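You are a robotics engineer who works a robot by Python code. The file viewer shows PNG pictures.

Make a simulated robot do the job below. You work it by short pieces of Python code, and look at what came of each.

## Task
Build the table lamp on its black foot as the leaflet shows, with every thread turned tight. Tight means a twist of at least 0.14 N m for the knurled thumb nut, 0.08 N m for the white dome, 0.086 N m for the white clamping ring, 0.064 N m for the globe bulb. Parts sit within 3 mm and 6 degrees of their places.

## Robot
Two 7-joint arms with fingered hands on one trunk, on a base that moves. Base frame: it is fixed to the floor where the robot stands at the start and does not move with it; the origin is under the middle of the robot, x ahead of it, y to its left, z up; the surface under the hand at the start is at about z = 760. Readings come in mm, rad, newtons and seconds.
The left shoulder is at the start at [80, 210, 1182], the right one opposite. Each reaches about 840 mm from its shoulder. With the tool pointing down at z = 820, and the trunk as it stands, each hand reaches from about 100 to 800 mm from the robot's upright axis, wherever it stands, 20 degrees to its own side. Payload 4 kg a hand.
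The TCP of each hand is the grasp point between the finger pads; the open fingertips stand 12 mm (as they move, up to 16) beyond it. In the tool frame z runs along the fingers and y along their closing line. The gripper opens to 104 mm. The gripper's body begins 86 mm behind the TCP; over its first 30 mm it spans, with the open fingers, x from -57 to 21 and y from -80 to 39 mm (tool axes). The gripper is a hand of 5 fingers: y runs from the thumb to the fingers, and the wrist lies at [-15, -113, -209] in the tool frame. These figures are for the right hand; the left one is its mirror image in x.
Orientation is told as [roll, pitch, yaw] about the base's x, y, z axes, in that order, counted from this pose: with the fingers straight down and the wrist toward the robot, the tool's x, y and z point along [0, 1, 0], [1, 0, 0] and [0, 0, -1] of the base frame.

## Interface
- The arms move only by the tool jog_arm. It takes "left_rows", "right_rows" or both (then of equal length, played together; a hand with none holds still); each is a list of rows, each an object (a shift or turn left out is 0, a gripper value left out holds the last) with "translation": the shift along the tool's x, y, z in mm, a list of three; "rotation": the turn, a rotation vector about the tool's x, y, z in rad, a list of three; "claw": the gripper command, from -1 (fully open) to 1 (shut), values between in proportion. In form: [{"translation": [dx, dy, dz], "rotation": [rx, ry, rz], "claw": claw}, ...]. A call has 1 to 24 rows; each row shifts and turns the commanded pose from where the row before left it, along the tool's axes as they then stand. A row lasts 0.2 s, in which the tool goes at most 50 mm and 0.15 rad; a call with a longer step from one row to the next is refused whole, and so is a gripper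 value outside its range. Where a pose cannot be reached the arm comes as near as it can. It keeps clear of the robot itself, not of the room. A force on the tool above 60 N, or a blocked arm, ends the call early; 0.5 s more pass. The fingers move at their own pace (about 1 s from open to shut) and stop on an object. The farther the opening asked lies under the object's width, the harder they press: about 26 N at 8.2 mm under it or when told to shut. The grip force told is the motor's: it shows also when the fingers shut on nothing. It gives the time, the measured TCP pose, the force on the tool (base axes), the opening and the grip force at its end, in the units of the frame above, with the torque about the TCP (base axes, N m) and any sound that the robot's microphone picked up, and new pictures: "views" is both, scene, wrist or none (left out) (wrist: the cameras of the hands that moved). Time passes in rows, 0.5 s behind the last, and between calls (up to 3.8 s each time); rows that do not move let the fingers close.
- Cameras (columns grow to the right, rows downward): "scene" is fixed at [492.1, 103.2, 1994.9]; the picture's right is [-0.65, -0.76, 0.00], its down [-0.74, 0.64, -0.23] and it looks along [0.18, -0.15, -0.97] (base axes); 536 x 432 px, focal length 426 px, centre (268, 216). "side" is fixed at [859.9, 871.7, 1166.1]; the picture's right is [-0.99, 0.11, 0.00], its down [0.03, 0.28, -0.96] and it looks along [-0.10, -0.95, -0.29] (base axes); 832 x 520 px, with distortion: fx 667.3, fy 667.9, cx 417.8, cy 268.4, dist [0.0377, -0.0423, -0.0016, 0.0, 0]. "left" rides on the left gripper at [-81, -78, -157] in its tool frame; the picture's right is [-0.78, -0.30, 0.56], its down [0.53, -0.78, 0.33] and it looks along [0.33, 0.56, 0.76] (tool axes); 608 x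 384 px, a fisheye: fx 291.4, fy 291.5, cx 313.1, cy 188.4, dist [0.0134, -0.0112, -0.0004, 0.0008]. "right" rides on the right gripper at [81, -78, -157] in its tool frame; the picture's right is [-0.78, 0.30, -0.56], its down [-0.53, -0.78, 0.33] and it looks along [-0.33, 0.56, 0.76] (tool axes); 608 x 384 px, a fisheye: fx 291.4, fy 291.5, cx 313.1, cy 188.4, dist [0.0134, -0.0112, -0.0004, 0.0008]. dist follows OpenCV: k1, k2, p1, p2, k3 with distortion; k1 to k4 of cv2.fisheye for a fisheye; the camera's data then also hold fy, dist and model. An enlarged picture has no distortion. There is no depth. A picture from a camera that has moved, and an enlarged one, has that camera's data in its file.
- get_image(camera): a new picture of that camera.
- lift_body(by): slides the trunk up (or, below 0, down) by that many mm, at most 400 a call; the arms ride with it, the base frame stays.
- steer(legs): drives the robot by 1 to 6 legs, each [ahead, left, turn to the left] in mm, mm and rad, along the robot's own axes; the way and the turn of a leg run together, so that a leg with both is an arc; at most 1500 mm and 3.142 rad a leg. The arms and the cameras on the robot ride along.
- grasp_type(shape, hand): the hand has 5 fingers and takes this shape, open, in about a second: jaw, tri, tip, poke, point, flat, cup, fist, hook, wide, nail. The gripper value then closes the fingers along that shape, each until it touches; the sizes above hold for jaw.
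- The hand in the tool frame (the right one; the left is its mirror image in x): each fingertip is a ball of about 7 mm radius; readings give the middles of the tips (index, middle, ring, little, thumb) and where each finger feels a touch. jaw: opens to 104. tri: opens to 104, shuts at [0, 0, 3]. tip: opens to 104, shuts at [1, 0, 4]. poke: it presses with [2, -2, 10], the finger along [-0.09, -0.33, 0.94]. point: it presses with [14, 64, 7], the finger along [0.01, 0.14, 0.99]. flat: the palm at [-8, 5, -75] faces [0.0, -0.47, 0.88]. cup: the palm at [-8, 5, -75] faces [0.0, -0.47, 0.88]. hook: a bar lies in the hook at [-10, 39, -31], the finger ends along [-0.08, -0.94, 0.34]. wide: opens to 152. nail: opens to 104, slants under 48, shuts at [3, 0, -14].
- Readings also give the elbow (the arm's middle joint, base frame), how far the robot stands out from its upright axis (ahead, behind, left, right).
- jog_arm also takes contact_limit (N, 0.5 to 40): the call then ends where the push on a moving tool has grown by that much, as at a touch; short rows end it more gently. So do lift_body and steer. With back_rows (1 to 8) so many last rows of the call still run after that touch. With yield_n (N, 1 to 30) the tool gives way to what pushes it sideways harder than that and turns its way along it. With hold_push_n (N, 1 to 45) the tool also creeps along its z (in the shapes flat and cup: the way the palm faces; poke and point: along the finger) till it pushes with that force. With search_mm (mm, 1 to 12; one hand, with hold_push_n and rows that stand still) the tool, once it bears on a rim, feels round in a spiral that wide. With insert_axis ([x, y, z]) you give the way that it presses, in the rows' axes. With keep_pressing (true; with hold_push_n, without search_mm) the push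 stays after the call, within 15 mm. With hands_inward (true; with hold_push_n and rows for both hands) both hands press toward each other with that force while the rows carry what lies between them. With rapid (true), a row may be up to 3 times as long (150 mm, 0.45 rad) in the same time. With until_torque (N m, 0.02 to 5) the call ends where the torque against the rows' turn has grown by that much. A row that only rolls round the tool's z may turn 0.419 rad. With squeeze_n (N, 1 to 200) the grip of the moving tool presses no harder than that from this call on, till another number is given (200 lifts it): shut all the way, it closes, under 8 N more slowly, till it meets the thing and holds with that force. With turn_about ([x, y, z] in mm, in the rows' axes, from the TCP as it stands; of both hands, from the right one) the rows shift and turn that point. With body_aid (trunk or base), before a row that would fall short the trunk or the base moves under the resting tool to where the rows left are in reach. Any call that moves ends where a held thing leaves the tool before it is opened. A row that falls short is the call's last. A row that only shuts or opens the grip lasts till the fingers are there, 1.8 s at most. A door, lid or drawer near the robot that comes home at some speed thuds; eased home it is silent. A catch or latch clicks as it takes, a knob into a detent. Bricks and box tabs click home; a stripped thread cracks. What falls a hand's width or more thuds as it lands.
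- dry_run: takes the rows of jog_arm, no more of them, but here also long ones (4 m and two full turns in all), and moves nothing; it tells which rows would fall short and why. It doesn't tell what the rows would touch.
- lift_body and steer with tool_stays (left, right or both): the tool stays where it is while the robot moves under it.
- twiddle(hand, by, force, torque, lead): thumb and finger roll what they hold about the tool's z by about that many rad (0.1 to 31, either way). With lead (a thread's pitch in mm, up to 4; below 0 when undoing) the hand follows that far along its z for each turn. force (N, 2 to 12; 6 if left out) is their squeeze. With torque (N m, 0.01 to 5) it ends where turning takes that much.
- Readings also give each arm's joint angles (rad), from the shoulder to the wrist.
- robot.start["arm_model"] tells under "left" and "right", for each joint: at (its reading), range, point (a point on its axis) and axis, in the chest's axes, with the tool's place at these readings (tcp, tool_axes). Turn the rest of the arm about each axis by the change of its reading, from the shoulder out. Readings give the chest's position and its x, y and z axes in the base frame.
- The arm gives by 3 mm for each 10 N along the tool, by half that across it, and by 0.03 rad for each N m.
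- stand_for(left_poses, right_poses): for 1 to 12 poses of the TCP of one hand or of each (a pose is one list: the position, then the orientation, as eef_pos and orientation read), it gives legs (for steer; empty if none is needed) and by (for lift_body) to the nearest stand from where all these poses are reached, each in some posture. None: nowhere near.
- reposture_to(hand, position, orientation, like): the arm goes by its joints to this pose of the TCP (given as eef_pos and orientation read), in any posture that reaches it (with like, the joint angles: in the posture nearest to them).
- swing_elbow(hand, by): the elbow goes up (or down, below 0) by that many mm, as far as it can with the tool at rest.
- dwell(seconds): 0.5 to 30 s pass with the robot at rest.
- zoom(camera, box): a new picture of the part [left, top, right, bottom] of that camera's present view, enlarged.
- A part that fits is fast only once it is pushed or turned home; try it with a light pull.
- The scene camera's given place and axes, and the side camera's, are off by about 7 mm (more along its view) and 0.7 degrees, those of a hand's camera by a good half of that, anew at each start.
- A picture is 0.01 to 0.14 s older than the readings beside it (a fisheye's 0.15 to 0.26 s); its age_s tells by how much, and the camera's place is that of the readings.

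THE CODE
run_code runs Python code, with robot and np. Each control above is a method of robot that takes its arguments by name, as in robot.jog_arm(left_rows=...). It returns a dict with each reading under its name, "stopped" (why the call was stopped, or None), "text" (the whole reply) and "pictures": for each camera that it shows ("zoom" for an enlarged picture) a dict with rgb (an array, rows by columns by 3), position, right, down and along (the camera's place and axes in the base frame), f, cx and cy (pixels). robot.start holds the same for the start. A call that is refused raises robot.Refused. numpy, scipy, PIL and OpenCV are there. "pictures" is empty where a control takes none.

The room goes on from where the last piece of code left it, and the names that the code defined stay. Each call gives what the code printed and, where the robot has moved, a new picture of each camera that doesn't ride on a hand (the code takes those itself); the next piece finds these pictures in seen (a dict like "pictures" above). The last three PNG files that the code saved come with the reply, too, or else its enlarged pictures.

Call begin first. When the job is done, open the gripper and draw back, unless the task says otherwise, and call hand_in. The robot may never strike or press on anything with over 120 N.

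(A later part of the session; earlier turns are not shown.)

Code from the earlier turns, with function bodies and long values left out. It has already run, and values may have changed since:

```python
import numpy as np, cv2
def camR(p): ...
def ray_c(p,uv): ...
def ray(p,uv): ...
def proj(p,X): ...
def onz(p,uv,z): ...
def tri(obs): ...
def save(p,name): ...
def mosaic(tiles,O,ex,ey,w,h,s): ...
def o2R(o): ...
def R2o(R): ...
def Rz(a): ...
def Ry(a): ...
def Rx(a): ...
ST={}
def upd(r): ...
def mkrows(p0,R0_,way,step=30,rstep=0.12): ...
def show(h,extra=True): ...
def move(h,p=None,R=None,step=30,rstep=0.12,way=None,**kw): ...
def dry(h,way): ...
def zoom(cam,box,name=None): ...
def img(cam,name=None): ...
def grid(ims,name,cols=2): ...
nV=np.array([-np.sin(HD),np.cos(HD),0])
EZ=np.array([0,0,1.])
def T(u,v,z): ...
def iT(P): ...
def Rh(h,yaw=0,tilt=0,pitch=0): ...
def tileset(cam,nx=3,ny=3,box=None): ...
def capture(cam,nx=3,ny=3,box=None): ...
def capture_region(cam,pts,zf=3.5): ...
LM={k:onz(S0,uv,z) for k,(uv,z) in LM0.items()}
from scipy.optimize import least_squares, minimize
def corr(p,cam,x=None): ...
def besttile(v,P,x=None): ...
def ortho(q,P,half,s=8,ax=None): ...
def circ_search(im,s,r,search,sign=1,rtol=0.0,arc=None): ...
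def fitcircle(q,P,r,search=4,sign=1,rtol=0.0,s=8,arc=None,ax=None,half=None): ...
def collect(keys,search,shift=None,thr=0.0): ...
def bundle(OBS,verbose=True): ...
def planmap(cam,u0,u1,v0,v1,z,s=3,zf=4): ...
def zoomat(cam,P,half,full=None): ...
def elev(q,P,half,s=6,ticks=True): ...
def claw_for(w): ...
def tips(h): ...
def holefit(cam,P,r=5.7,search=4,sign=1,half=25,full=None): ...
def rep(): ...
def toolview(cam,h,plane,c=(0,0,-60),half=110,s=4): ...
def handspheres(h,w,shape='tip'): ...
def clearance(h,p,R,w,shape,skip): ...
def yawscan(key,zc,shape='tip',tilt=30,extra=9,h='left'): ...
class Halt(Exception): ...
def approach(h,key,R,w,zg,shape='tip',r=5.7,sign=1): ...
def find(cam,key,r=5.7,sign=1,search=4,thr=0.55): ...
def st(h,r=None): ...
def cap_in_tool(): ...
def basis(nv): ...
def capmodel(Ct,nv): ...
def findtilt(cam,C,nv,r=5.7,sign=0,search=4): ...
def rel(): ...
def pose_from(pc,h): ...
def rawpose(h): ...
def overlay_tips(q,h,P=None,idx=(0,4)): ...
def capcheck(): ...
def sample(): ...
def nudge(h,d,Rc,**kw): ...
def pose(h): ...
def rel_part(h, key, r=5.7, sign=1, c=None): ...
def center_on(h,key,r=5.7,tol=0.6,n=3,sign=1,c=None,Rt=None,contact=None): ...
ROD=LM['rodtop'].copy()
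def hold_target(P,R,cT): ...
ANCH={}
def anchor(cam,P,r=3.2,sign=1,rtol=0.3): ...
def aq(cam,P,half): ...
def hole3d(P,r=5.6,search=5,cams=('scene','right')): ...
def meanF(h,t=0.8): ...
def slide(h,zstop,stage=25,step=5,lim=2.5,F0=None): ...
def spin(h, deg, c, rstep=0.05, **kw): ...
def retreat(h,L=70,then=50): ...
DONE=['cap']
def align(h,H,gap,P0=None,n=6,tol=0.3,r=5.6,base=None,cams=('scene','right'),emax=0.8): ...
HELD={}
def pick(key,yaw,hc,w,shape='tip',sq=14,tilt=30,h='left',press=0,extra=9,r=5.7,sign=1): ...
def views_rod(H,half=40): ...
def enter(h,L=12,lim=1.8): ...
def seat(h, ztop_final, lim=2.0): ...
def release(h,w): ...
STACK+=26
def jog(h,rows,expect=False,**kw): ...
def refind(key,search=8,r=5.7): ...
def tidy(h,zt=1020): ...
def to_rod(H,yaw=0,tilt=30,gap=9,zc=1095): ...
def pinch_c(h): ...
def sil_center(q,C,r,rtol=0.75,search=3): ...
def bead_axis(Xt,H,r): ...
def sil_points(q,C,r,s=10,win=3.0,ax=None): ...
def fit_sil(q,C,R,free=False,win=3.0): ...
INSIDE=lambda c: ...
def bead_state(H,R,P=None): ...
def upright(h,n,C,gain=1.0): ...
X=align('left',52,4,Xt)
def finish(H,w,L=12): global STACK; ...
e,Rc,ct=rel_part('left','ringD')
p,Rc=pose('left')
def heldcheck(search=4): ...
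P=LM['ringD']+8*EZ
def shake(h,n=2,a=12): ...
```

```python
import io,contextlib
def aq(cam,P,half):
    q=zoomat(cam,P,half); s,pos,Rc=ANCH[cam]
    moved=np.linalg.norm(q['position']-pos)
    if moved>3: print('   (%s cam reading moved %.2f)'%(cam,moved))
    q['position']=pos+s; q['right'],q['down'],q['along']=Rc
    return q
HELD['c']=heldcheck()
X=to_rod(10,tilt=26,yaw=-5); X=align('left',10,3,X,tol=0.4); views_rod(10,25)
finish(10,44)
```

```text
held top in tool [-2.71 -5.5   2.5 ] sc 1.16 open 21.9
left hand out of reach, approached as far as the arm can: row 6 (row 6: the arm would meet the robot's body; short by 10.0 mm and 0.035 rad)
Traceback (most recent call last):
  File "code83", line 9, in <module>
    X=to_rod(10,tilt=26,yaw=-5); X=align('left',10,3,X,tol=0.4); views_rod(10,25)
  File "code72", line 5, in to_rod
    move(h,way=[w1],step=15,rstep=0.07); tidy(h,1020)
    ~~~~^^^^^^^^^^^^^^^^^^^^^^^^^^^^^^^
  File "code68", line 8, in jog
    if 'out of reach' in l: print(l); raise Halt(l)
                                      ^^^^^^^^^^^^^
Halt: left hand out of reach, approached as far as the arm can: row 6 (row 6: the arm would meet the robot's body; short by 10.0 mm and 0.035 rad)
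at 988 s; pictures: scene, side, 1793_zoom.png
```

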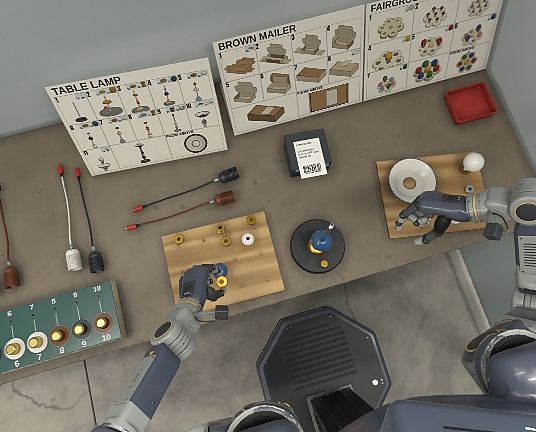

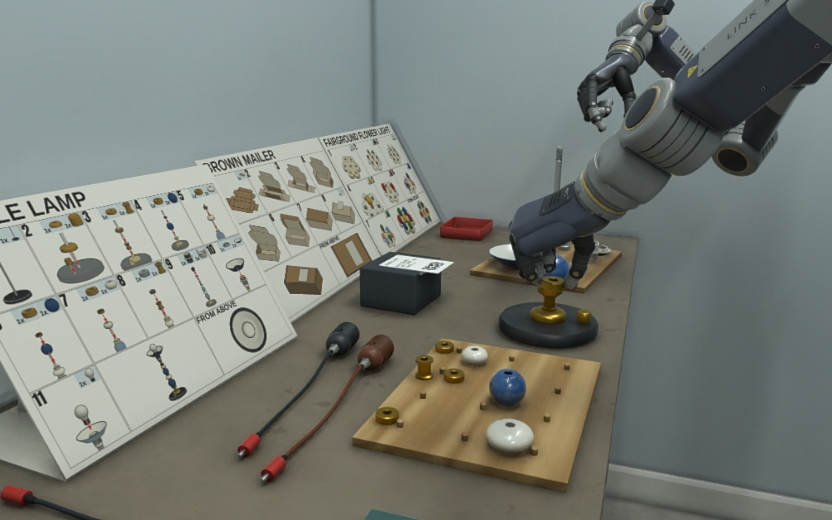

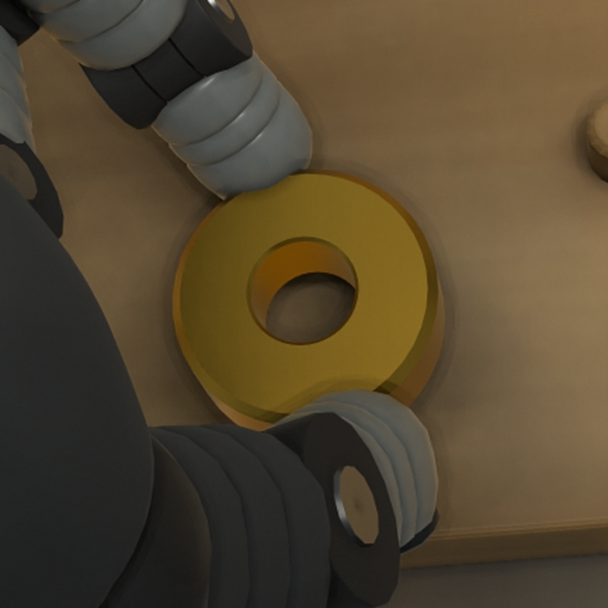

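```python
print(iT(ST['left_eef_pos']).round(),ST['left_orientation'],ST['left_joint angles'],iT(ST['left_elbow']).round()); heldcheck()
p,Rc=pose('left')
print(dry('left',[(T(600,420,930),Rh('left',-5,26))])[:300])
```

```text
[511. 405. 938.] [-0.446, 0.0, -0.444] [1.443, 1.803, -2.265, 2.108, 0.686, -0.127, 1.478] [ 220.  665. 1314.]
   held top in tool [-2.07 -5.58  2.2 ] sc 1.14 open 21.9
every row is in reach
left fingertips at the last pose, as now bent (base frame): [[732.0, 111.0, 926.0], [735.0, 150.0, 976.0], [743.0, 166.0, 975.0], [748.0, 178.0, 974.0], [699.0, 132.0, 927.0]]
at 988 s; pictures: scene, side, 1801_zoom.png
```

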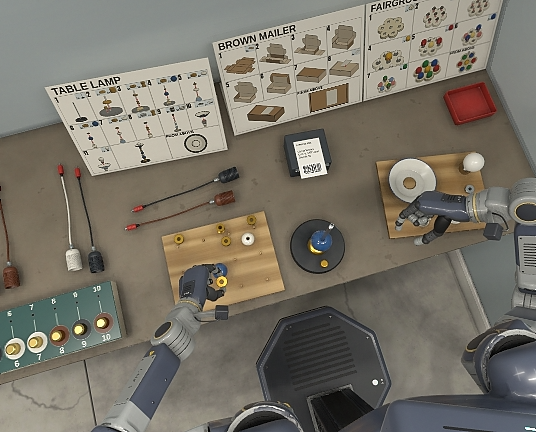

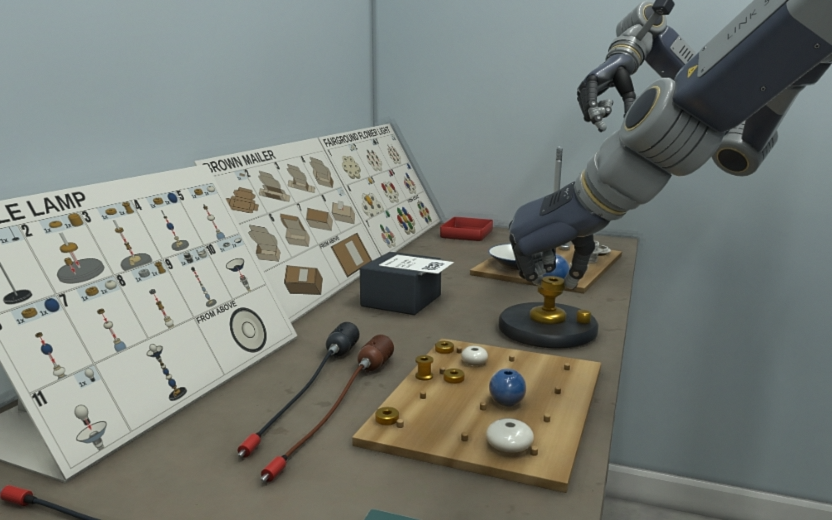

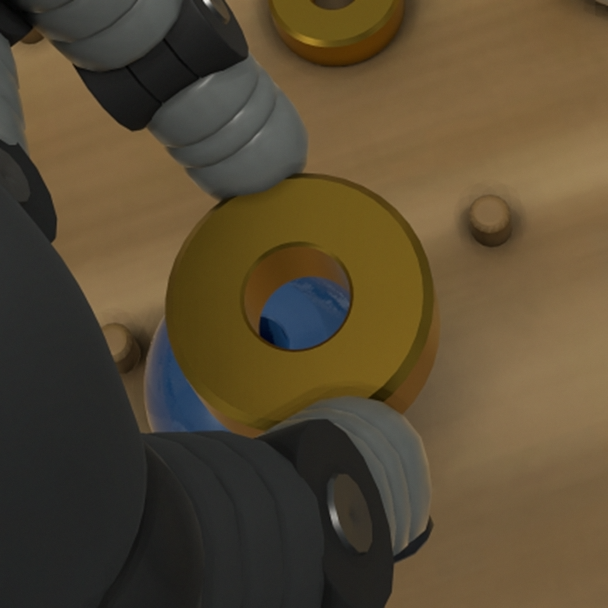

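```python
tidy('left',1180); 
if ST['left_joint angles'][5]>-0.3: raise Halt('wrist')
move('left',T(600,420,930),Rh('left',-5,26),step=12,rstep=0.06); tidy('left',1000); heldcheck()
def to_rod(H,yaw=0,tilt=30,gap=9,zc=1095):
    h=HELD['h']; p,Rc=pose(h); Rr=Rh(h,yaw,tilt)
    if p[2]<860: move(h,np.r_[p[:2],860],step=10); tidy(h,1000)
    u,v,_=iT(p); w1=(T(600,max(v,340),930),Rr); w2=(T(580,280,zc+H-20),Rr)
    move(h,way=[w1],step=15,rstep=0.07); tidy(h,1000)
    t=dry(h,[w2,(ROD+(H+gap)*EZ-Rr@HELD['c'],Rr)])
    if not t.startswith('every'): raise Halt(t)
    move(h,way=[w2],step=18,rstep=0.07)
    c0=HELD['c']; ct=heldcheck()
    if np.linalg.norm(ct-c0)>3: raise Halt('moved in hand')
    HELD['c']=ct
    v1=anchor('scene',ROD); v2=anchor('right',ROD)
    move(h,ROD+(H+gap)*EZ-Rr@ct,Rr,step=14); print('  elbow',iT(ST[h+'_elbow']).round(),ST[h+'_joint angles'])
    X,scs,e,vs=hole3d(ROD+(H+gap)*EZ); print(iT(X-ROD).round(2),scs,e); return X
X=to_rod(10,tilt=26,yaw=-5); X=align('left',10,3,X,tol=0.4); views_rod(10,25)
finish(10,44)
```

```text
elbow [ 148.  667. 1193.] [1.682, 1.419, -1.983, 2.112, 1.234, -0.539, 0.649]
  elbow [ 217.  558. 1000.] [1.398, 0.703, -1.255, 1.751, 1.117, -1.246, 0.122]
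   held top in tool [-2.39 -5.54  2.35] sc 1.16 open 21.9
  elbow [218. 563. 999.] [1.388, 0.712, -1.258, 1.74, 1.117, -1.241, 0.115]
   held top in tool [-2.43 -5.59  2.37] sc 1.12 open 21.9
scene anchor [0.14 0.38 0.  ] r 3.25 sc 1.30
right anchor [ 0.6 -0.4  0. ] r 3.15 sc 1.35
  elbow [ 443.  495. 1101.] [0.401, 1.152, -1.152, 2.035, 0.778, -1.548, 1.386]
[ 1.88 -0.44 17.35] [0.85, 1.02] 0.23
  off [ 1.88 -0.21  4.17] [0.86, 1.01] 0.13
  off [0.17 0.12 0.8 ] [0.92, 0.98] 0.17
  entered? True [ 0.08  0.32 -0.16]
  z 1050 F uvz [-0.21  0.04  0.02] elbow [ 429.  500. 1082.]
  z 1037 F uvz [ 0.25 -0.31 -0.35] elbow [ 426.  502. 1072.]
  z 998 F uvz [-0.27  0.06 -0.01] elbow [ 405.  505. 1054.]
STOPPED: stopped in row 6 (left hand): the force on the tool changed by as much
  z 975 F uvz [1.41 0.21 1.05] elbow [ 391.  507. 1040.]
STOPPED: stopped in row 2 (left hand): the force on the tool changed by as much
  z 975 F uvz [0.67 0.91 1.82] elbow [ 387.  509. 1040.]
STOPPED: stopped in row 2 (left hand): the force on the tool changed by as much
  z 974 F uvz [0.86 0.6  2.05] elbow [ 388.  510. 1039.]
STOPPED: stopped in row 2 (left hand): the force on the tool changed by as much
  z 974 F uvz [ 0.36 -0.49  1.75] elbow [ 386.  509. 1037.]
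STOPPED: stopped in row 2 (left hand): the force on the tool changed by as much
  z 974 F uvz [-0.3   0.69  1.33] elbow [ 387.  510. 1037.]
STOPPED: stopped in row 2 (left hand): the force on the tool changed by as much
  z 972 F uvz [ 0.24 -1.07  1.49] elbow [ 386.  511. 1037.]
STOPPED: stopped in row 2 (left hand): the force on the tool changed by as much
  z 974 F uvz [0.17 0.8  1.69] elbow [ 387.  506. 1033.]
STOPPED: stopped in row 2 (left hand): the force on the tool changed by as much
  z 973 F uvz [-0.64 -0.23  0.69] elbow [ 385.  509. 1033.]
STOPPED: stopped in row 2 (left hand): the force on the tool changed by as much
  z 972 F uvz [1.3  0.3  2.02] elbow [ 384.  507. 1033.]
STOPPED: stopped in row 2 (left hand): the force on the tool changed by as much
  z 972 F uvz [1.37 0.6  1.49] elbow [ 381.  509. 1032.]
STOPPED: stopped in row 2 (left hand): the force on the tool changed by as much
  z 971 F uvz [-1.24 -0.65  2.39] elbow [ 382.  509. 1033.]
STOPPED: stopped in row 2 (left hand): the force on the tool changed by as much
  z 972 F uvz [ 0.   -5.04  2.24] elbow [ 381.  505. 1031.]
STOPPED: stopped in row 2 (left hand): the force on the tool changed by as much
  z 971 F uvz [ 0.23 -5.45  0.44] elbow [ 381.  505. 1030.]
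STOPPED: stopped in row 2 (left hand): the force on the tool changed by as much
  z 971 F uvz [-0.9 -5.1  1.9] elbow [ 381.  502. 1028.]
STOPPED: stopped in row 2 (left hand): the force on the tool changed by as much
  z 970 F uvz [-2.34 -5.86  1.76] elbow [ 384.  503. 1027.]
STOPPED: stopped in row 2 (left hand): the force on the tool changed by as much
  z 970 F uvz [-2.41 -5.74  0.55] elbow [ 383.  500. 1026.]
STOPPED: stopped in row 2 (left hand): the force on the tool changed by as much
  z 968 F uvz [-2.26 -5.43  0.47] elbow [ 382.  497. 1025.]
STOPPED: stopped in row 2 (left hand): the force on the tool changed by as much
  z 968 F uvz [-1.26 -5.04  1.19] elbow [ 383.  498. 1022.]
STOPPED: stopped in row 2 (left hand): the force on the tool changed by as much
  z 967 F uvz [-1.64 -4.88  0.12] elbow [ 381.  496. 1020.]
STOPPED: stopped in row 2 (left hand): the force on the tool changed by as much
  z 966 F uvz [-0.85 -2.96 -1.13] elbow [ 379.  495. 1020.]
STOPPED: stopped in row 2 (left hand): the force on the tool changed by as much
  z 964 F uvz [-1.15 -2.95  0.01] elbow [ 377.  492. 1022.]
STOPPED: stopped in row 8 (left hand): the force on the tool changed by as much
  z 931 F uvz [-1.01 -1.94 -1.93] elbow [ 357.  492. 1006.]
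STOPPED: stopped in row 2 (left hand): the force on the tool changed by as much
  z 929 F uvz [ 0.32 -2.36 -0.08] elbow [ 354.  494. 1005.]
STOPPED: stopped in row 5 (left hand): the force on the tool changed by as much
  z 913 F uvz [-0.49 -1.87 -0.04] elbow [345. 490. 996.]
STOPPED: stopped in row 2 (left hand): the force on the tool changed by as much
  z 910 F uvz [ 0.03 -2.59  0.09] elbow [343. 492. 997.]
STOPPED: stopped in row 1 (left hand): the force on the tool changed by as much
  z 910 F uvz [ 0.54 -0.9   0.56] elbow [345. 493. 997.]
STOPPED: stopped in row 2 (left hand): the force on the tool changed by as much
  z 910 F uvz [ 0.33 -0.94  0.53] elbow [345. 493. 994.]
STOPPED: stopped in row 2 (left hand): the force on the tool changed by as much
  z 909 F uvz [-0.75 -1.17  0.38] elbow [341. 487. 992.]
STOPPED: stopped in row 2 (left hand): the force on the tool changed by as much
  z 910 F uvz [-1.51 -1.9   2.05] elbow [341. 489. 994.]
STOPPED: stopped in row 3 (left hand): the force on the tool changed by as much
  top at 910.6, expected 897.3 [-1.52 -1.15  2.08]
Traceback (most recent call last):
  File "code85", line 19, in <module>
    finish(10,44)
    ~~~~~~^^^^^^^
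  File "code79", line 6, in finish
    seat('left',STACK+H)
    ~~~~^^^^^^^^^^^^^^^^
  File "code64", line 12, in seat
    if not r['stopped'] or abs((p+Rc@HELD['c'])[2]-ztop_final)>3.5: raise Halt('not seated as expected')
                                                                    ^^^^^^^^^^^^^^^^^^^^^^^^^^^^^^^^^^^^
Halt: not seated as expected
at 1083 s; pictures: scene, side, g.png
```

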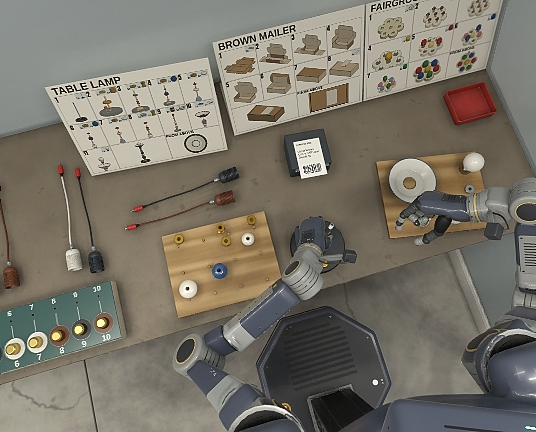

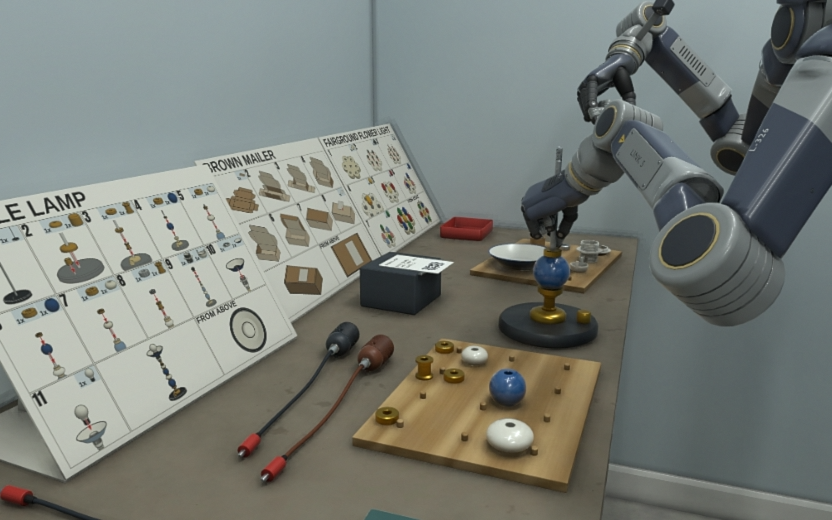

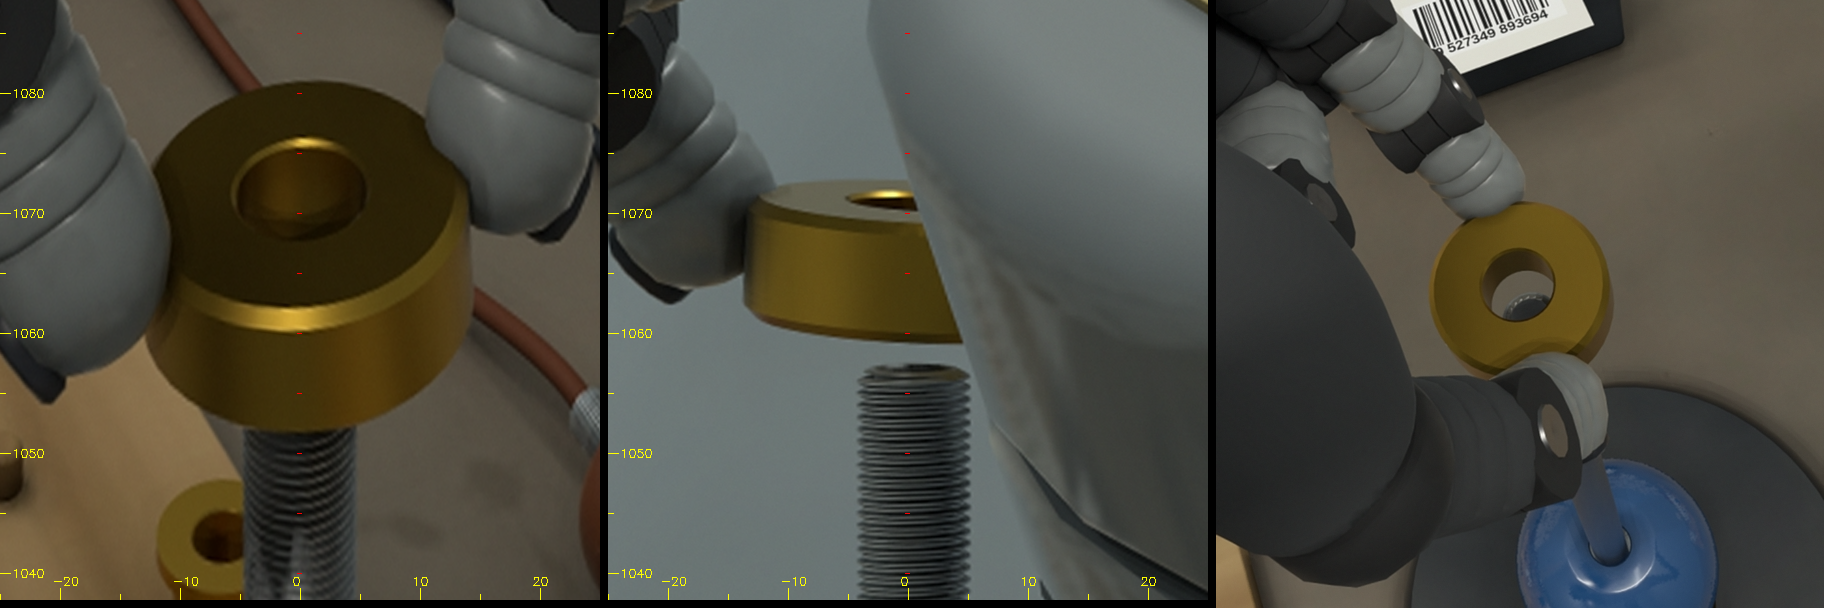

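```python
st('left'); print(meanF('left'))
p,Rc=pose('left'); print(iT(p),R2o(Rc))
P=np.r_[ROD[:2],905]
a=elev(zoomat('side',P,50),P,45,7); P2=np.r_[ROD[:2],980]
b=zoomat('right',P2,120); c=zoomat('left',P,60); d=zoomat('scene',P2,70); 
grid([a,b,c,d],'g.png',2)
q=zoomat('side',ROD,30); save(elev(q,ROD,20,10),'z1.png')
```

```text
left pos [ 543.2 -140.   909.6] ori [-0.459  0.003 -0.535] F [-0.7, -0.3, 2.9] T [0.03, 0.0, 0.02] open 0.0 gf 10.3
   tips [-3.2, -5.6, 1.3] [7.8, -2.5, -59.4] [3.1, -8.7, 1.4] touch None meanF [-1.87, -0.38, 2.08]
[-1.63 -0.49  2.39]
[549.75211217 108.74548933 911.62934534] [-0.45818744  0.00382474 -0.53309715]
at 1093 s; pictures: scene, side, g.png, z1.png
```

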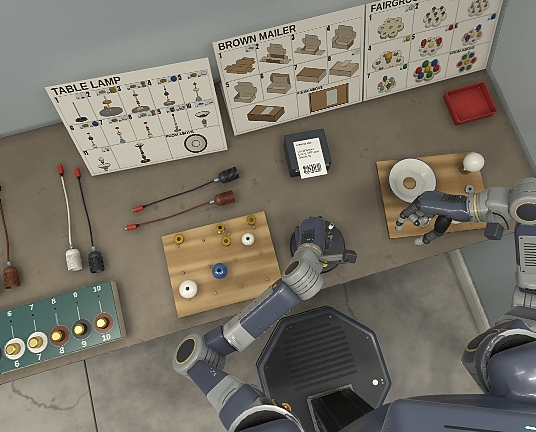

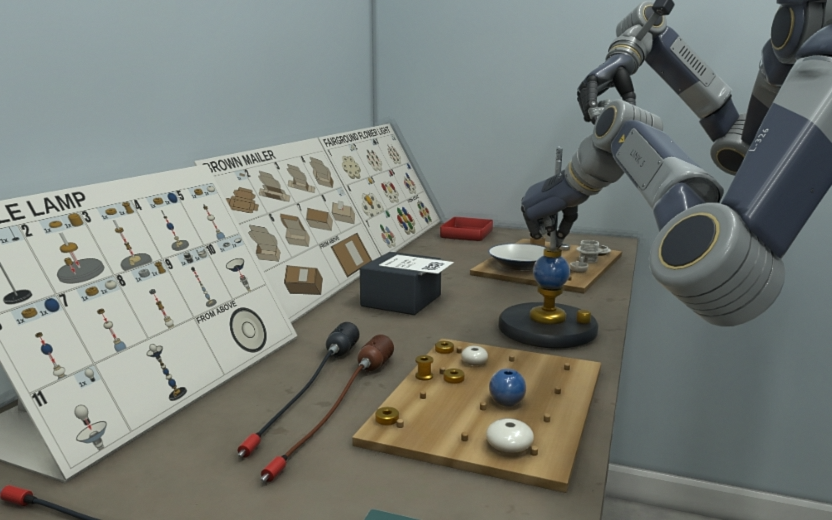

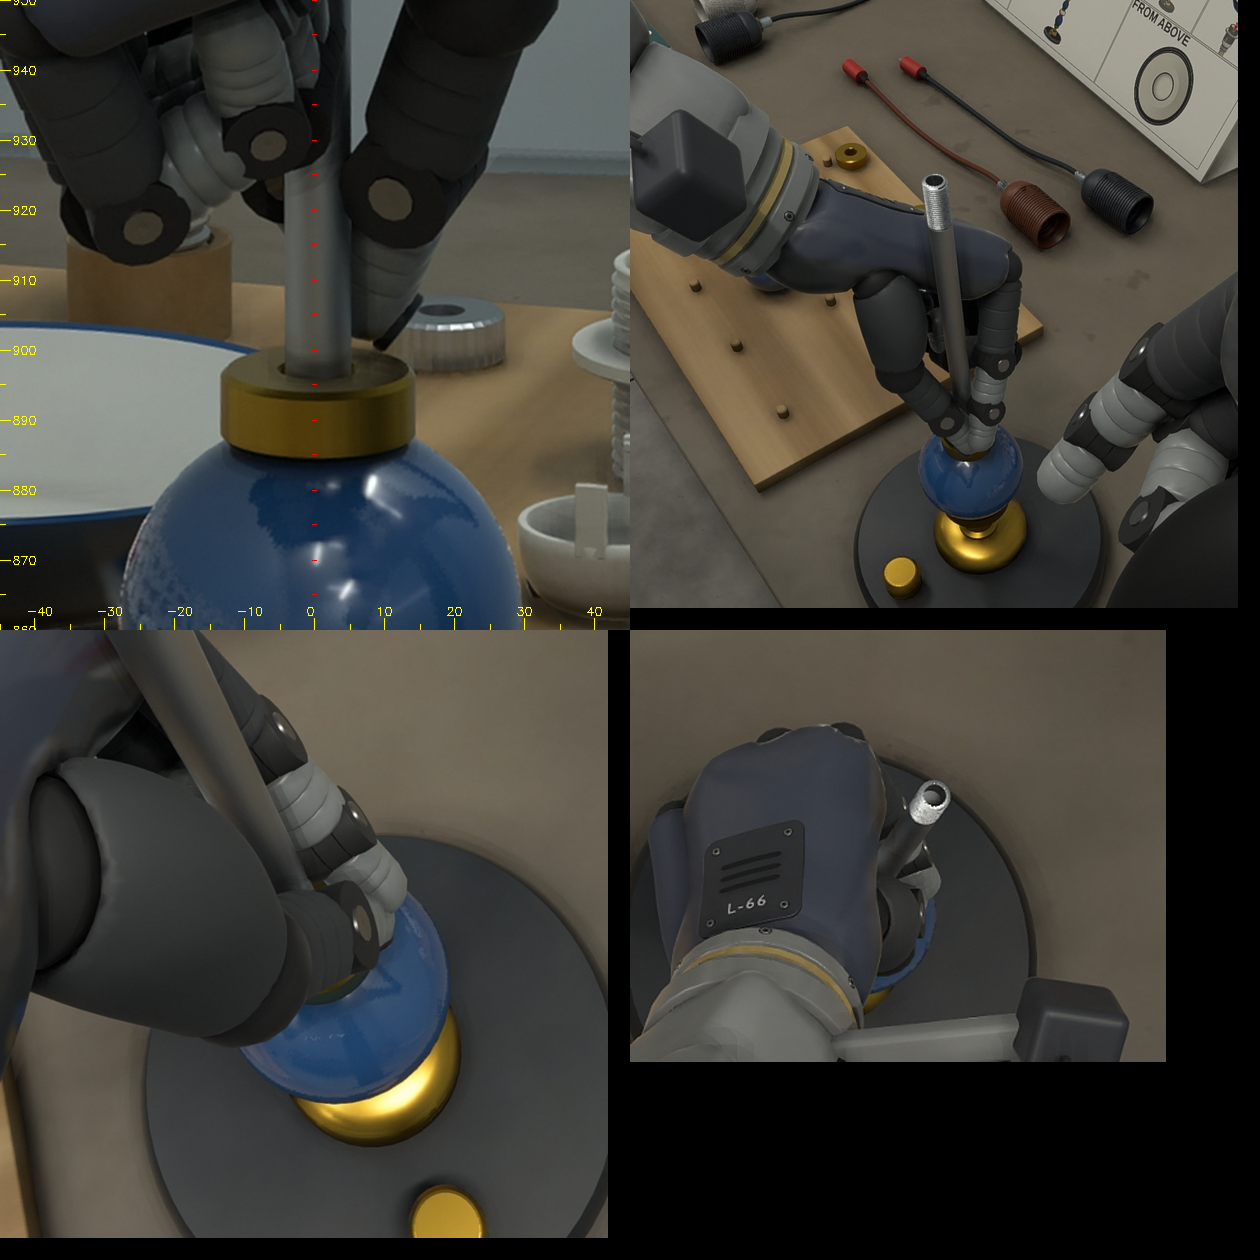

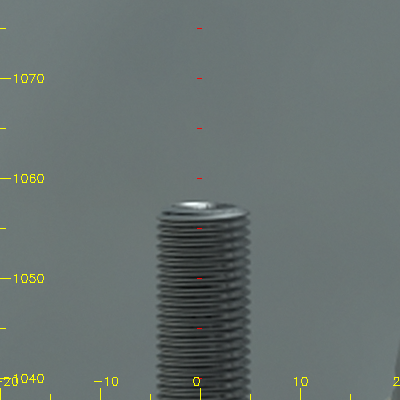

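```python
_,Rc=pose('left'); nudge('left',2.5*EZ+1.0*nV,Rc)
jog('left',[{'claw':claw_for(48)}],squeeze_n=200); st('left')
p,Rc=pose('left'); move('left',p+12*nV+3*EZ,step=3,contact_limit=3)
retreat('left'); DONE.append('ringD'); STACK+=10; tidy('left',1000); v1=anchor('scene',ROD)
P=np.r_[ROD[:2],STACK-35]; save(elev(zoomat('side',P,70),P,60,5),'z1.png')
```

```text
left pos [ 543.9 -139.6  913.2] ori [-0.461  0.003 -0.536] F [-0.2, 0.3, 0.4] T [-0.02, 0.02, 0.04] open 46.8 gf 0.0
   tips [0.0, 30.3, 3.5] [9.3, -3.3, -46.6] [-0.1, -30.7, 3.3] touch None meanF [-0.45, 0.04, -0.33]
  elbow [ 319.  530. 1005.] [0.846, 0.735, -1.203, 2.117, 0.716, -1.45, 0.892]
scene anchor [0.06 0.14 0.  ] r 3.25 sc 1.27
at 1103 s; pictures: scene, side, z1.png
```

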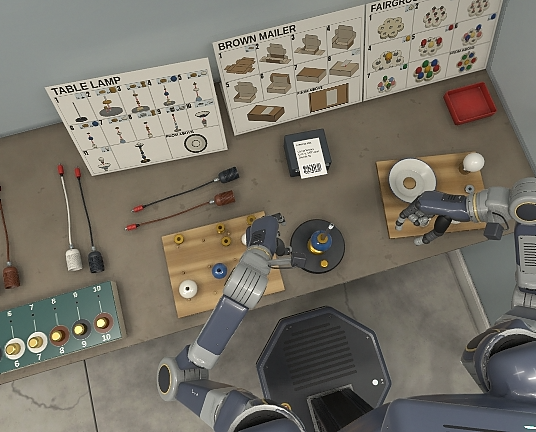

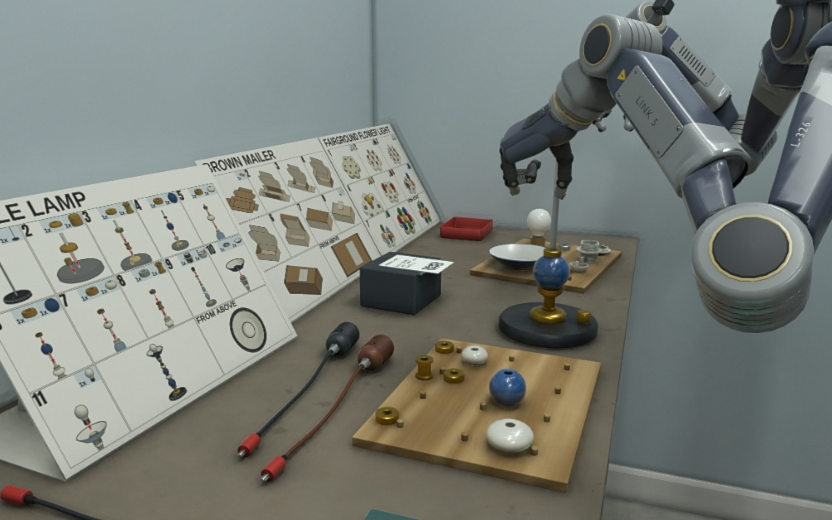

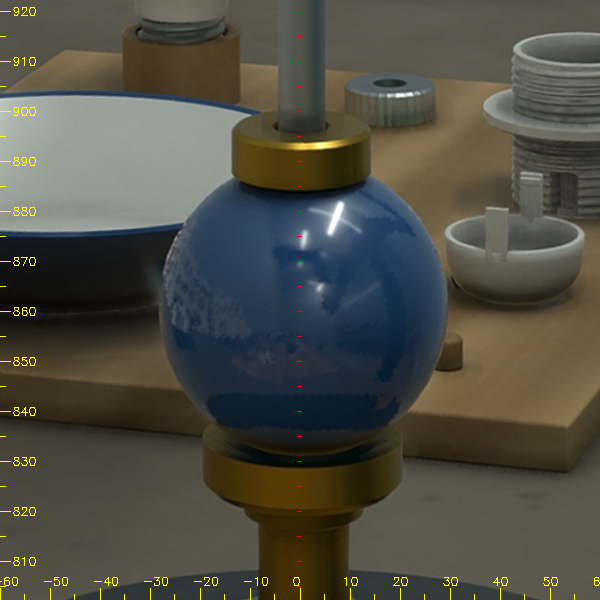

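```python
def slide(h,zstop,stage=25,step=5,lim=2.5,F0=None):
    stalls=0
    for k in range(40):
        p,Rc=pose(h); rem=p[2]-zstop
        if rem<1.5: return
        L=min(stage,rem); n=int(np.ceil(L/step)); dn=Rc.T@(-EZ)
        r=jog(h,[{'translation':list(dn*L/n)}]*n,contact_limit=lim,expect=True)
        F=meanF(h); Fl=F.copy(); Fl[2]=0; f=np.linalg.norm(Fl); z1=pose(h)[0][2]
        print('  z %.0f'%z1,'F uvz',iT(F).round(2),'gf',ST[h+'_gripper_force'],'open',ST[h+'_opening'])
        stalls=stalls+1 if (r['stopped'] and p[2]-z1<4) else 0
        if F[2]>3 or f>3.5 or stalls>=2: raise Halt('jam')
        if f>0.45: nudge(h,Fl/f*min(0.45+0.2*f,1.2)+(0.8*EZ if F[2]>0.8 else 0),Rc)
        if ST[h+'_elbow'][2]<885: raise Halt('elbow low')
refind('bigwhite'); yawscan('bigwhite',785.5)
move('left',T(590,450,950),Rh('left',-40,30),step=30); tidy('left',1000)
pick('bigwhite',-50,12.5,52,sq=14); st('left')
P=LM['bigwhite']+2*EZ
grid([elev(zoomat('side',P,45),P,40,7),zoomat('left',P,45)],'g.png')
```

```text
bigwhite shift [-0.14 -0.1   0.  ] sc 1.42
bigwhite -80:18 -70:17 -60:16 -50:13 -40:8 -30:4 -20:0 -10:-1 0:1 10:2 20:6 30:11 40:18 50:23 60:22 70:21 80:21
  elbow [ 312.  535. 1006.] [0.922, 0.77, -0.59, 1.283, 1.269, -1.829, -0.564]
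  err uv [ 0.85 -0.21] top above pinch -17.1
  err uv [ 0.29 -0.76] top above pinch 12.1
  err uv [-0.08  0.56] top above pinch 13.9
left pos [696.5 231.8 786.9] ori [-0.525 -0.002 -1.318] F [0.0, 0.4, -0.1] T [0.02, -0.01, -0.01] open 44.6 gf 14.0
   tips [-0.6, 28.9, 3.7] [8.4, -2.7, -58.1] [-0.1, -31.7, 3.6] touch [[-0.6, 25.2, 3.4], None, None, None, [0.5, -26.5, 2.2]] meanF [-0.13, -0.19, 0.04]
  top in tool [-6.59  0.27 -9.08] top above pinch 14.0
   held top in tool [-6.55  0.23 -9.11] sc 1.08 open 44.4
  weight [ 0.04 -0.18 -0.54]
left pos [697.4 232.8 801.2] ori [-0.525 -0.002 -1.318] F [-0.1, -0.4, -0.6] T [0.01, 0.03, 0.0] open 44.1 gf 13.8
   tips [-0.6, 28.9, 3.7] [8.2, -2.0, -58.5] [0.6, -31.7, 3.2] touch [[0.3, 24.9, 2.8], None, None, None, [0.4, -26.0, 1.6]] meanF [0.04, -0.18, -0.54]
at 1118 s; pictures: scene, side, g.png
```

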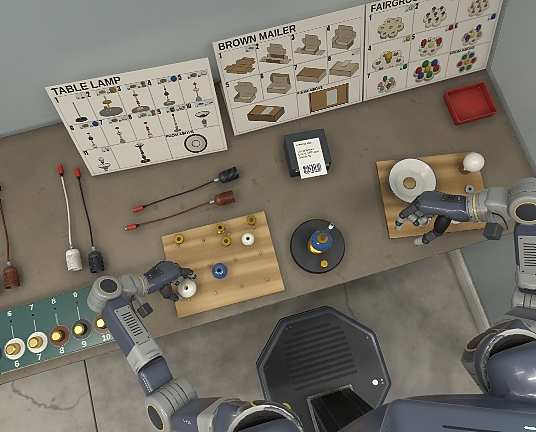

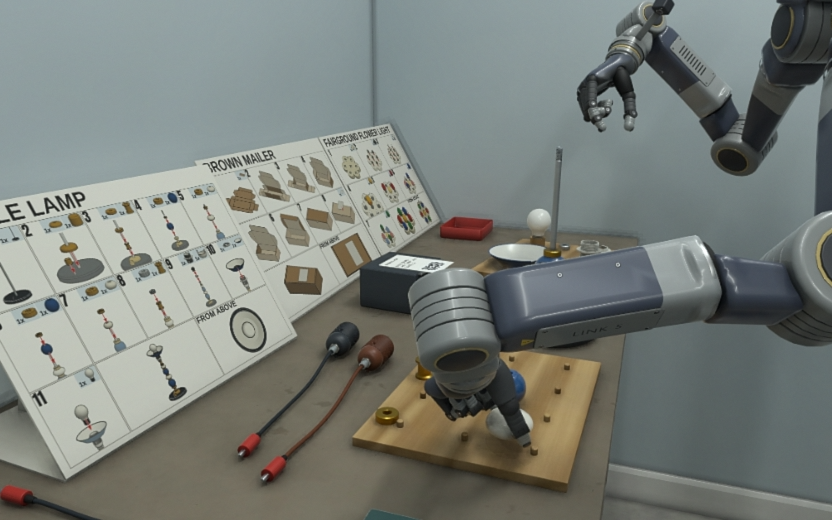

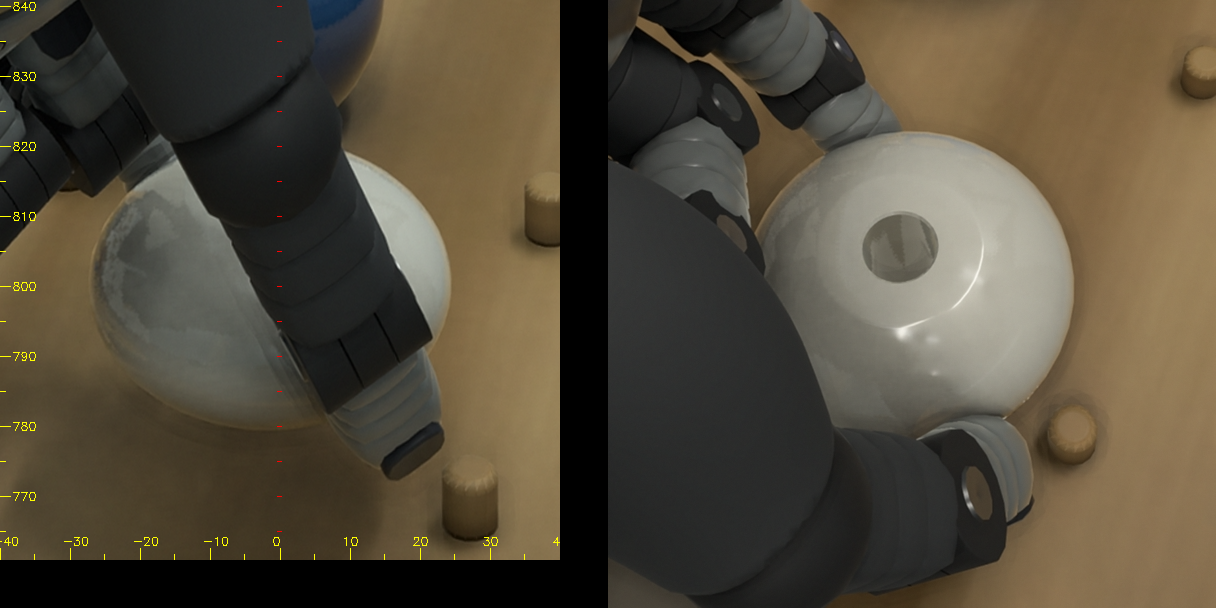

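```python
shake('left',2,10); HELD['c']=heldcheck()
X=to_rod(26,gap=9); X=align('left',26,4,X,tol=0.5,n=3)
def fit_ell(q,C,A,B,win=2.5):
    d=C-q['position']; D=np.linalg.norm(d); d/=D; e1=np.cross(d,EZ); e1/=np.linalg.norm(e1); e2=np.cross(d,e1)
    ratio=np.sqrt(A**2*d[2]**2+B**2*(1-d[2]**2))/A
    pts,im,_,D,s=sil_points(q,C,A,win=win,ax=(e1,e2*ratio)); k=1/np.sqrt(1-(A/D)**2)
    f=lambda x:np.hypot(pts[:,0]-x[0],pts[:,1]-x[1])-A*k
    so=least_squares(f,[0,0],loss='cauchy',f_scale=0.15); x=so.x; c0=(im.shape[0]-1)/2
    for pt,e in zip(pts,so.fun): cv2.circle(im,(int(c0+pt[0]*s),int(c0+pt[1]*s)),2,(0,255,0) if abs(e)<0.3 else (255,0,0),-1)
    return C+x[0]*e1+x[1]*e2*ratio,int((abs(so.fun)<0.3).sum()),im
def ell_state(H,A,B,P):
    Xt,scs,e,vs=hole3d(P); obs=[]; C=Xt-H/2*EZ; vs=[]
    for cam in('scene','right'):
        q=aq(cam,C,A+14); X,n,im=fit_ell(q,C,A,B); obs.append((q,proj(q,X))); vs.append(im)
    C2,e2=tri(obs); n=(Xt-C2)/np.linalg.norm(Xt-C2)
    print('  top',iT(Xt-ROD).round(2),'centre',iT(C2-ROD).round(2),'res %.2f %.2f'%(e,e2[0]),'lean deg uv',np.degrees(iT(n)[:2]).round(1)); return Xt,C2,n,vs
INSIDE=lambda c:(c.mean()>75 and abs(c[0]-c[2])<0.14*c.mean()); BGGREY=False
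Xt,C2,n,vs=ell_state(26,25.8,14.6,X); grid(vs,'z1.png'); views_rod(26,36)
```

```text
held top in tool [-6.36  0.1  -9.22] sc 1.07 open 44.2
left pos [696.6 232.7 801.3] ori [-0.525 -0.002 -1.318] F [0.5, 0.3, 0.2] T [0.01, 0.0, 0.04] open 44.2 gf 14.6
   tips [-0.6, 28.9, 3.7] [8.2, -2.0, -58.5] [0.6, -31.7, 3.2] touch [[-0.4, 25.0, 3.4], None, None, None, [0.6, -25.5, 1.4]] meanF [-0.29, -0.3, -0.7]
   held top in tool [-6.36  0.1  -9.22] sc 1.07 open 44.2
  elbow [ 271.  555. 1003.] [1.145, 0.75, -0.838, 1.068, 1.325, -1.836, -1.0]
  elbow [239. 519. 970.] [1.232, 0.576, -0.71, 1.541, 1.07, -1.497, -0.161]
   held top in tool [-6.31  0.28 -9.24] sc 1.27 open 43.9
scene anchor [0.06 0.14 0.  ] r 3.25 sc 1.28
right anchor [0.78 0.94 0.  ] r 3.15 sc 1.31
  elbow [ 423.  449. 1042.] [0.276, 0.934, -0.963, 2.091, 0.578, -1.707, 1.346]
[ 0.15 -0.75 37.76] [1.21, 1.29] 0.01
  off [ 0.14 -0.74  7.73] [1.21, 1.3] 0.01
  off [0.24 0.94 2.19] [1.36, 1.31] 0.17
  off [-0.3  -0.01 -2.1 ] [1.42, 1.34] 0.08
  off [ 0.35 -0.19 -0.34] [1.33, 1.34] 0.38
  top [ 0.38 -0.16 29.64] centre [ 0.19 -0.41 16.63] res 0.37 0.71 lean deg uv [0.8 1.1]
at 1134 s; pictures: scene, side, z1.png, g.png
```

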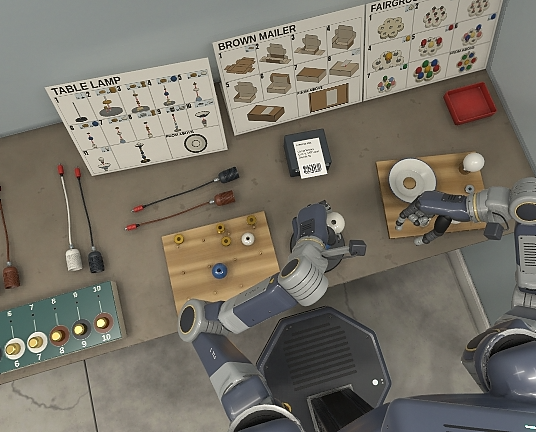

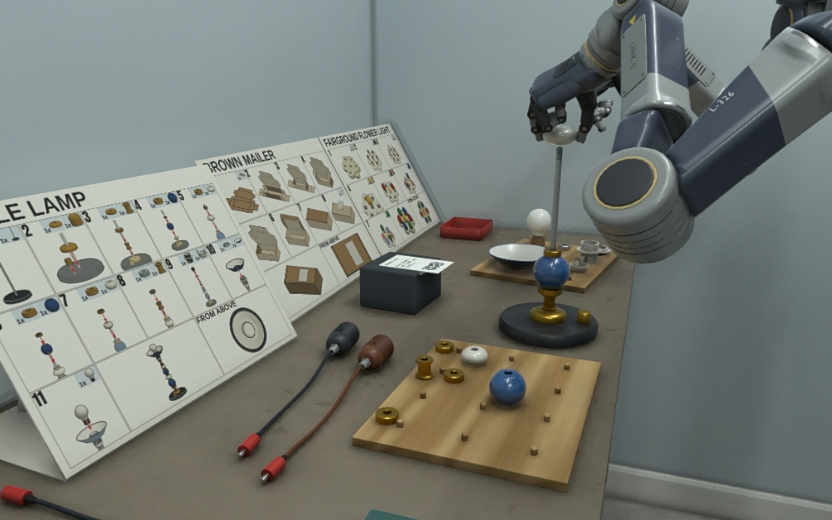

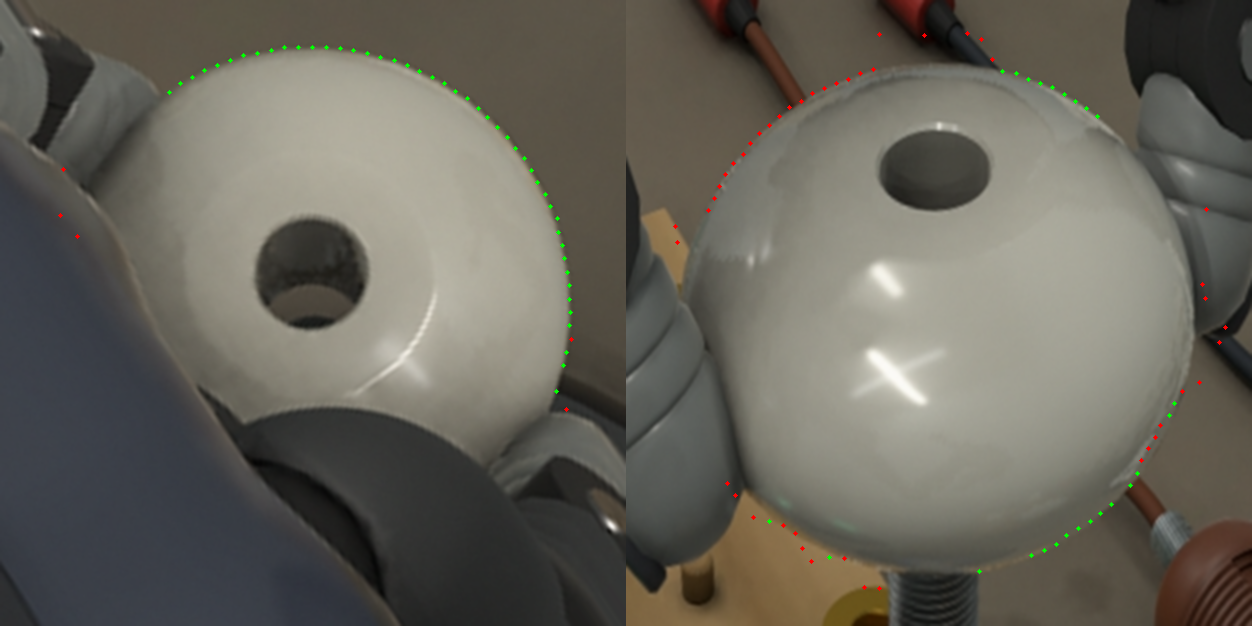

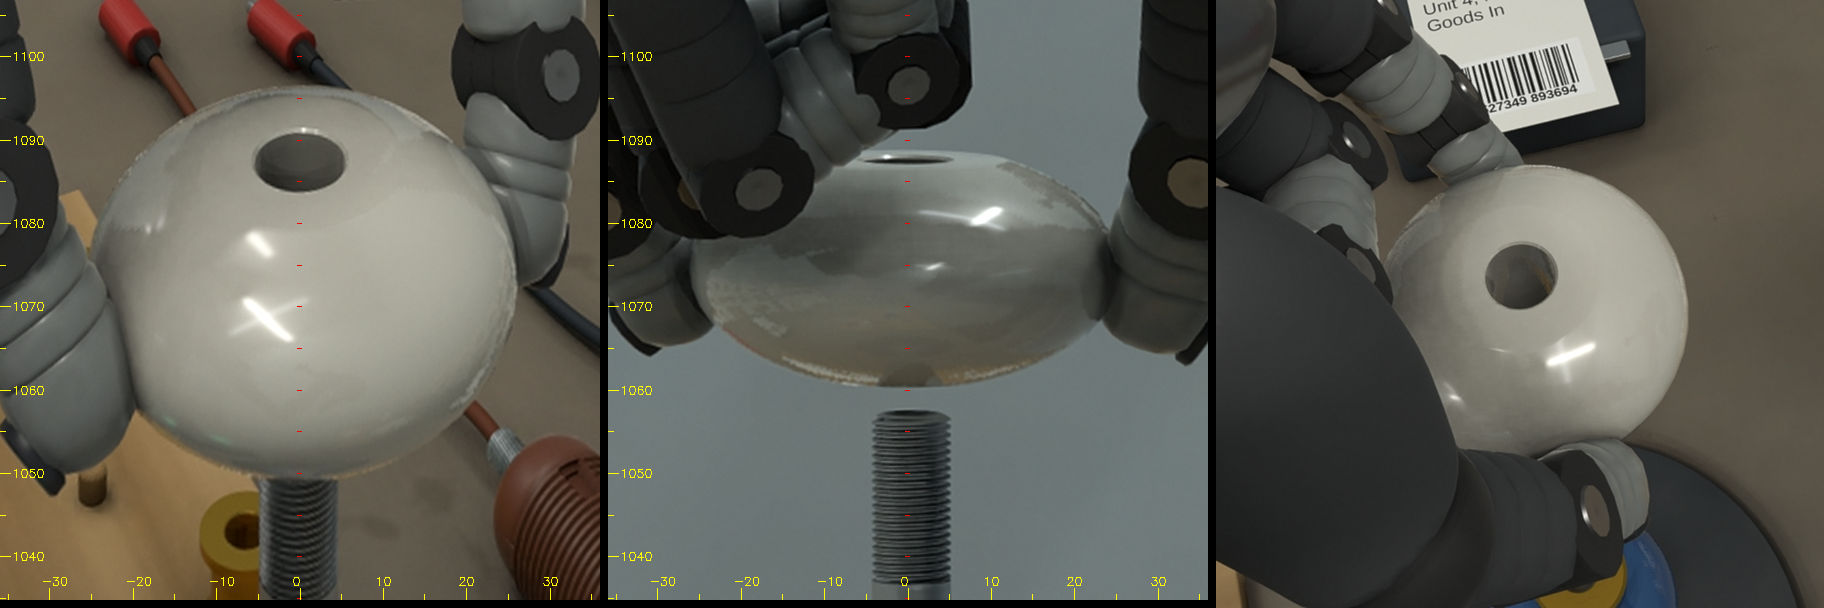

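```python
finish(26,64)
```

```text
entered? True [ 0.03 -0.14 -0.48]
  z 1050 F uvz [-0.27 -0.02 -0.64] gf 14.3 open 42.9
  z 1037 F uvz [ 0.01 -0.   -0.93] gf 13.9 open 42.9
  z 999 F uvz [ 0.08  0.05 -0.61] gf 13.8 open 42.9
  z 959 F uvz [-0.16  0.01 -0.68] gf 14.4 open 42.8
  z 919 F uvz [-0.49 -0.65 -0.48] gf 14.4 open 42.7
STOPPED: stopped in row 11 (left hand): the force on the tool changed by as muc
  top at 921.1, expected 923.3 [-0.05 -0.   -0.65]
  elbow [285. 516. 981.] [0.934, 0.6, -1.258, 2.189, 0.609, -1.442, 0.927]
scene anchor [0.06 0.14 0.  ] r 3.25 sc 1.29
at 1160 s; pictures: scene, side, z1.png
```

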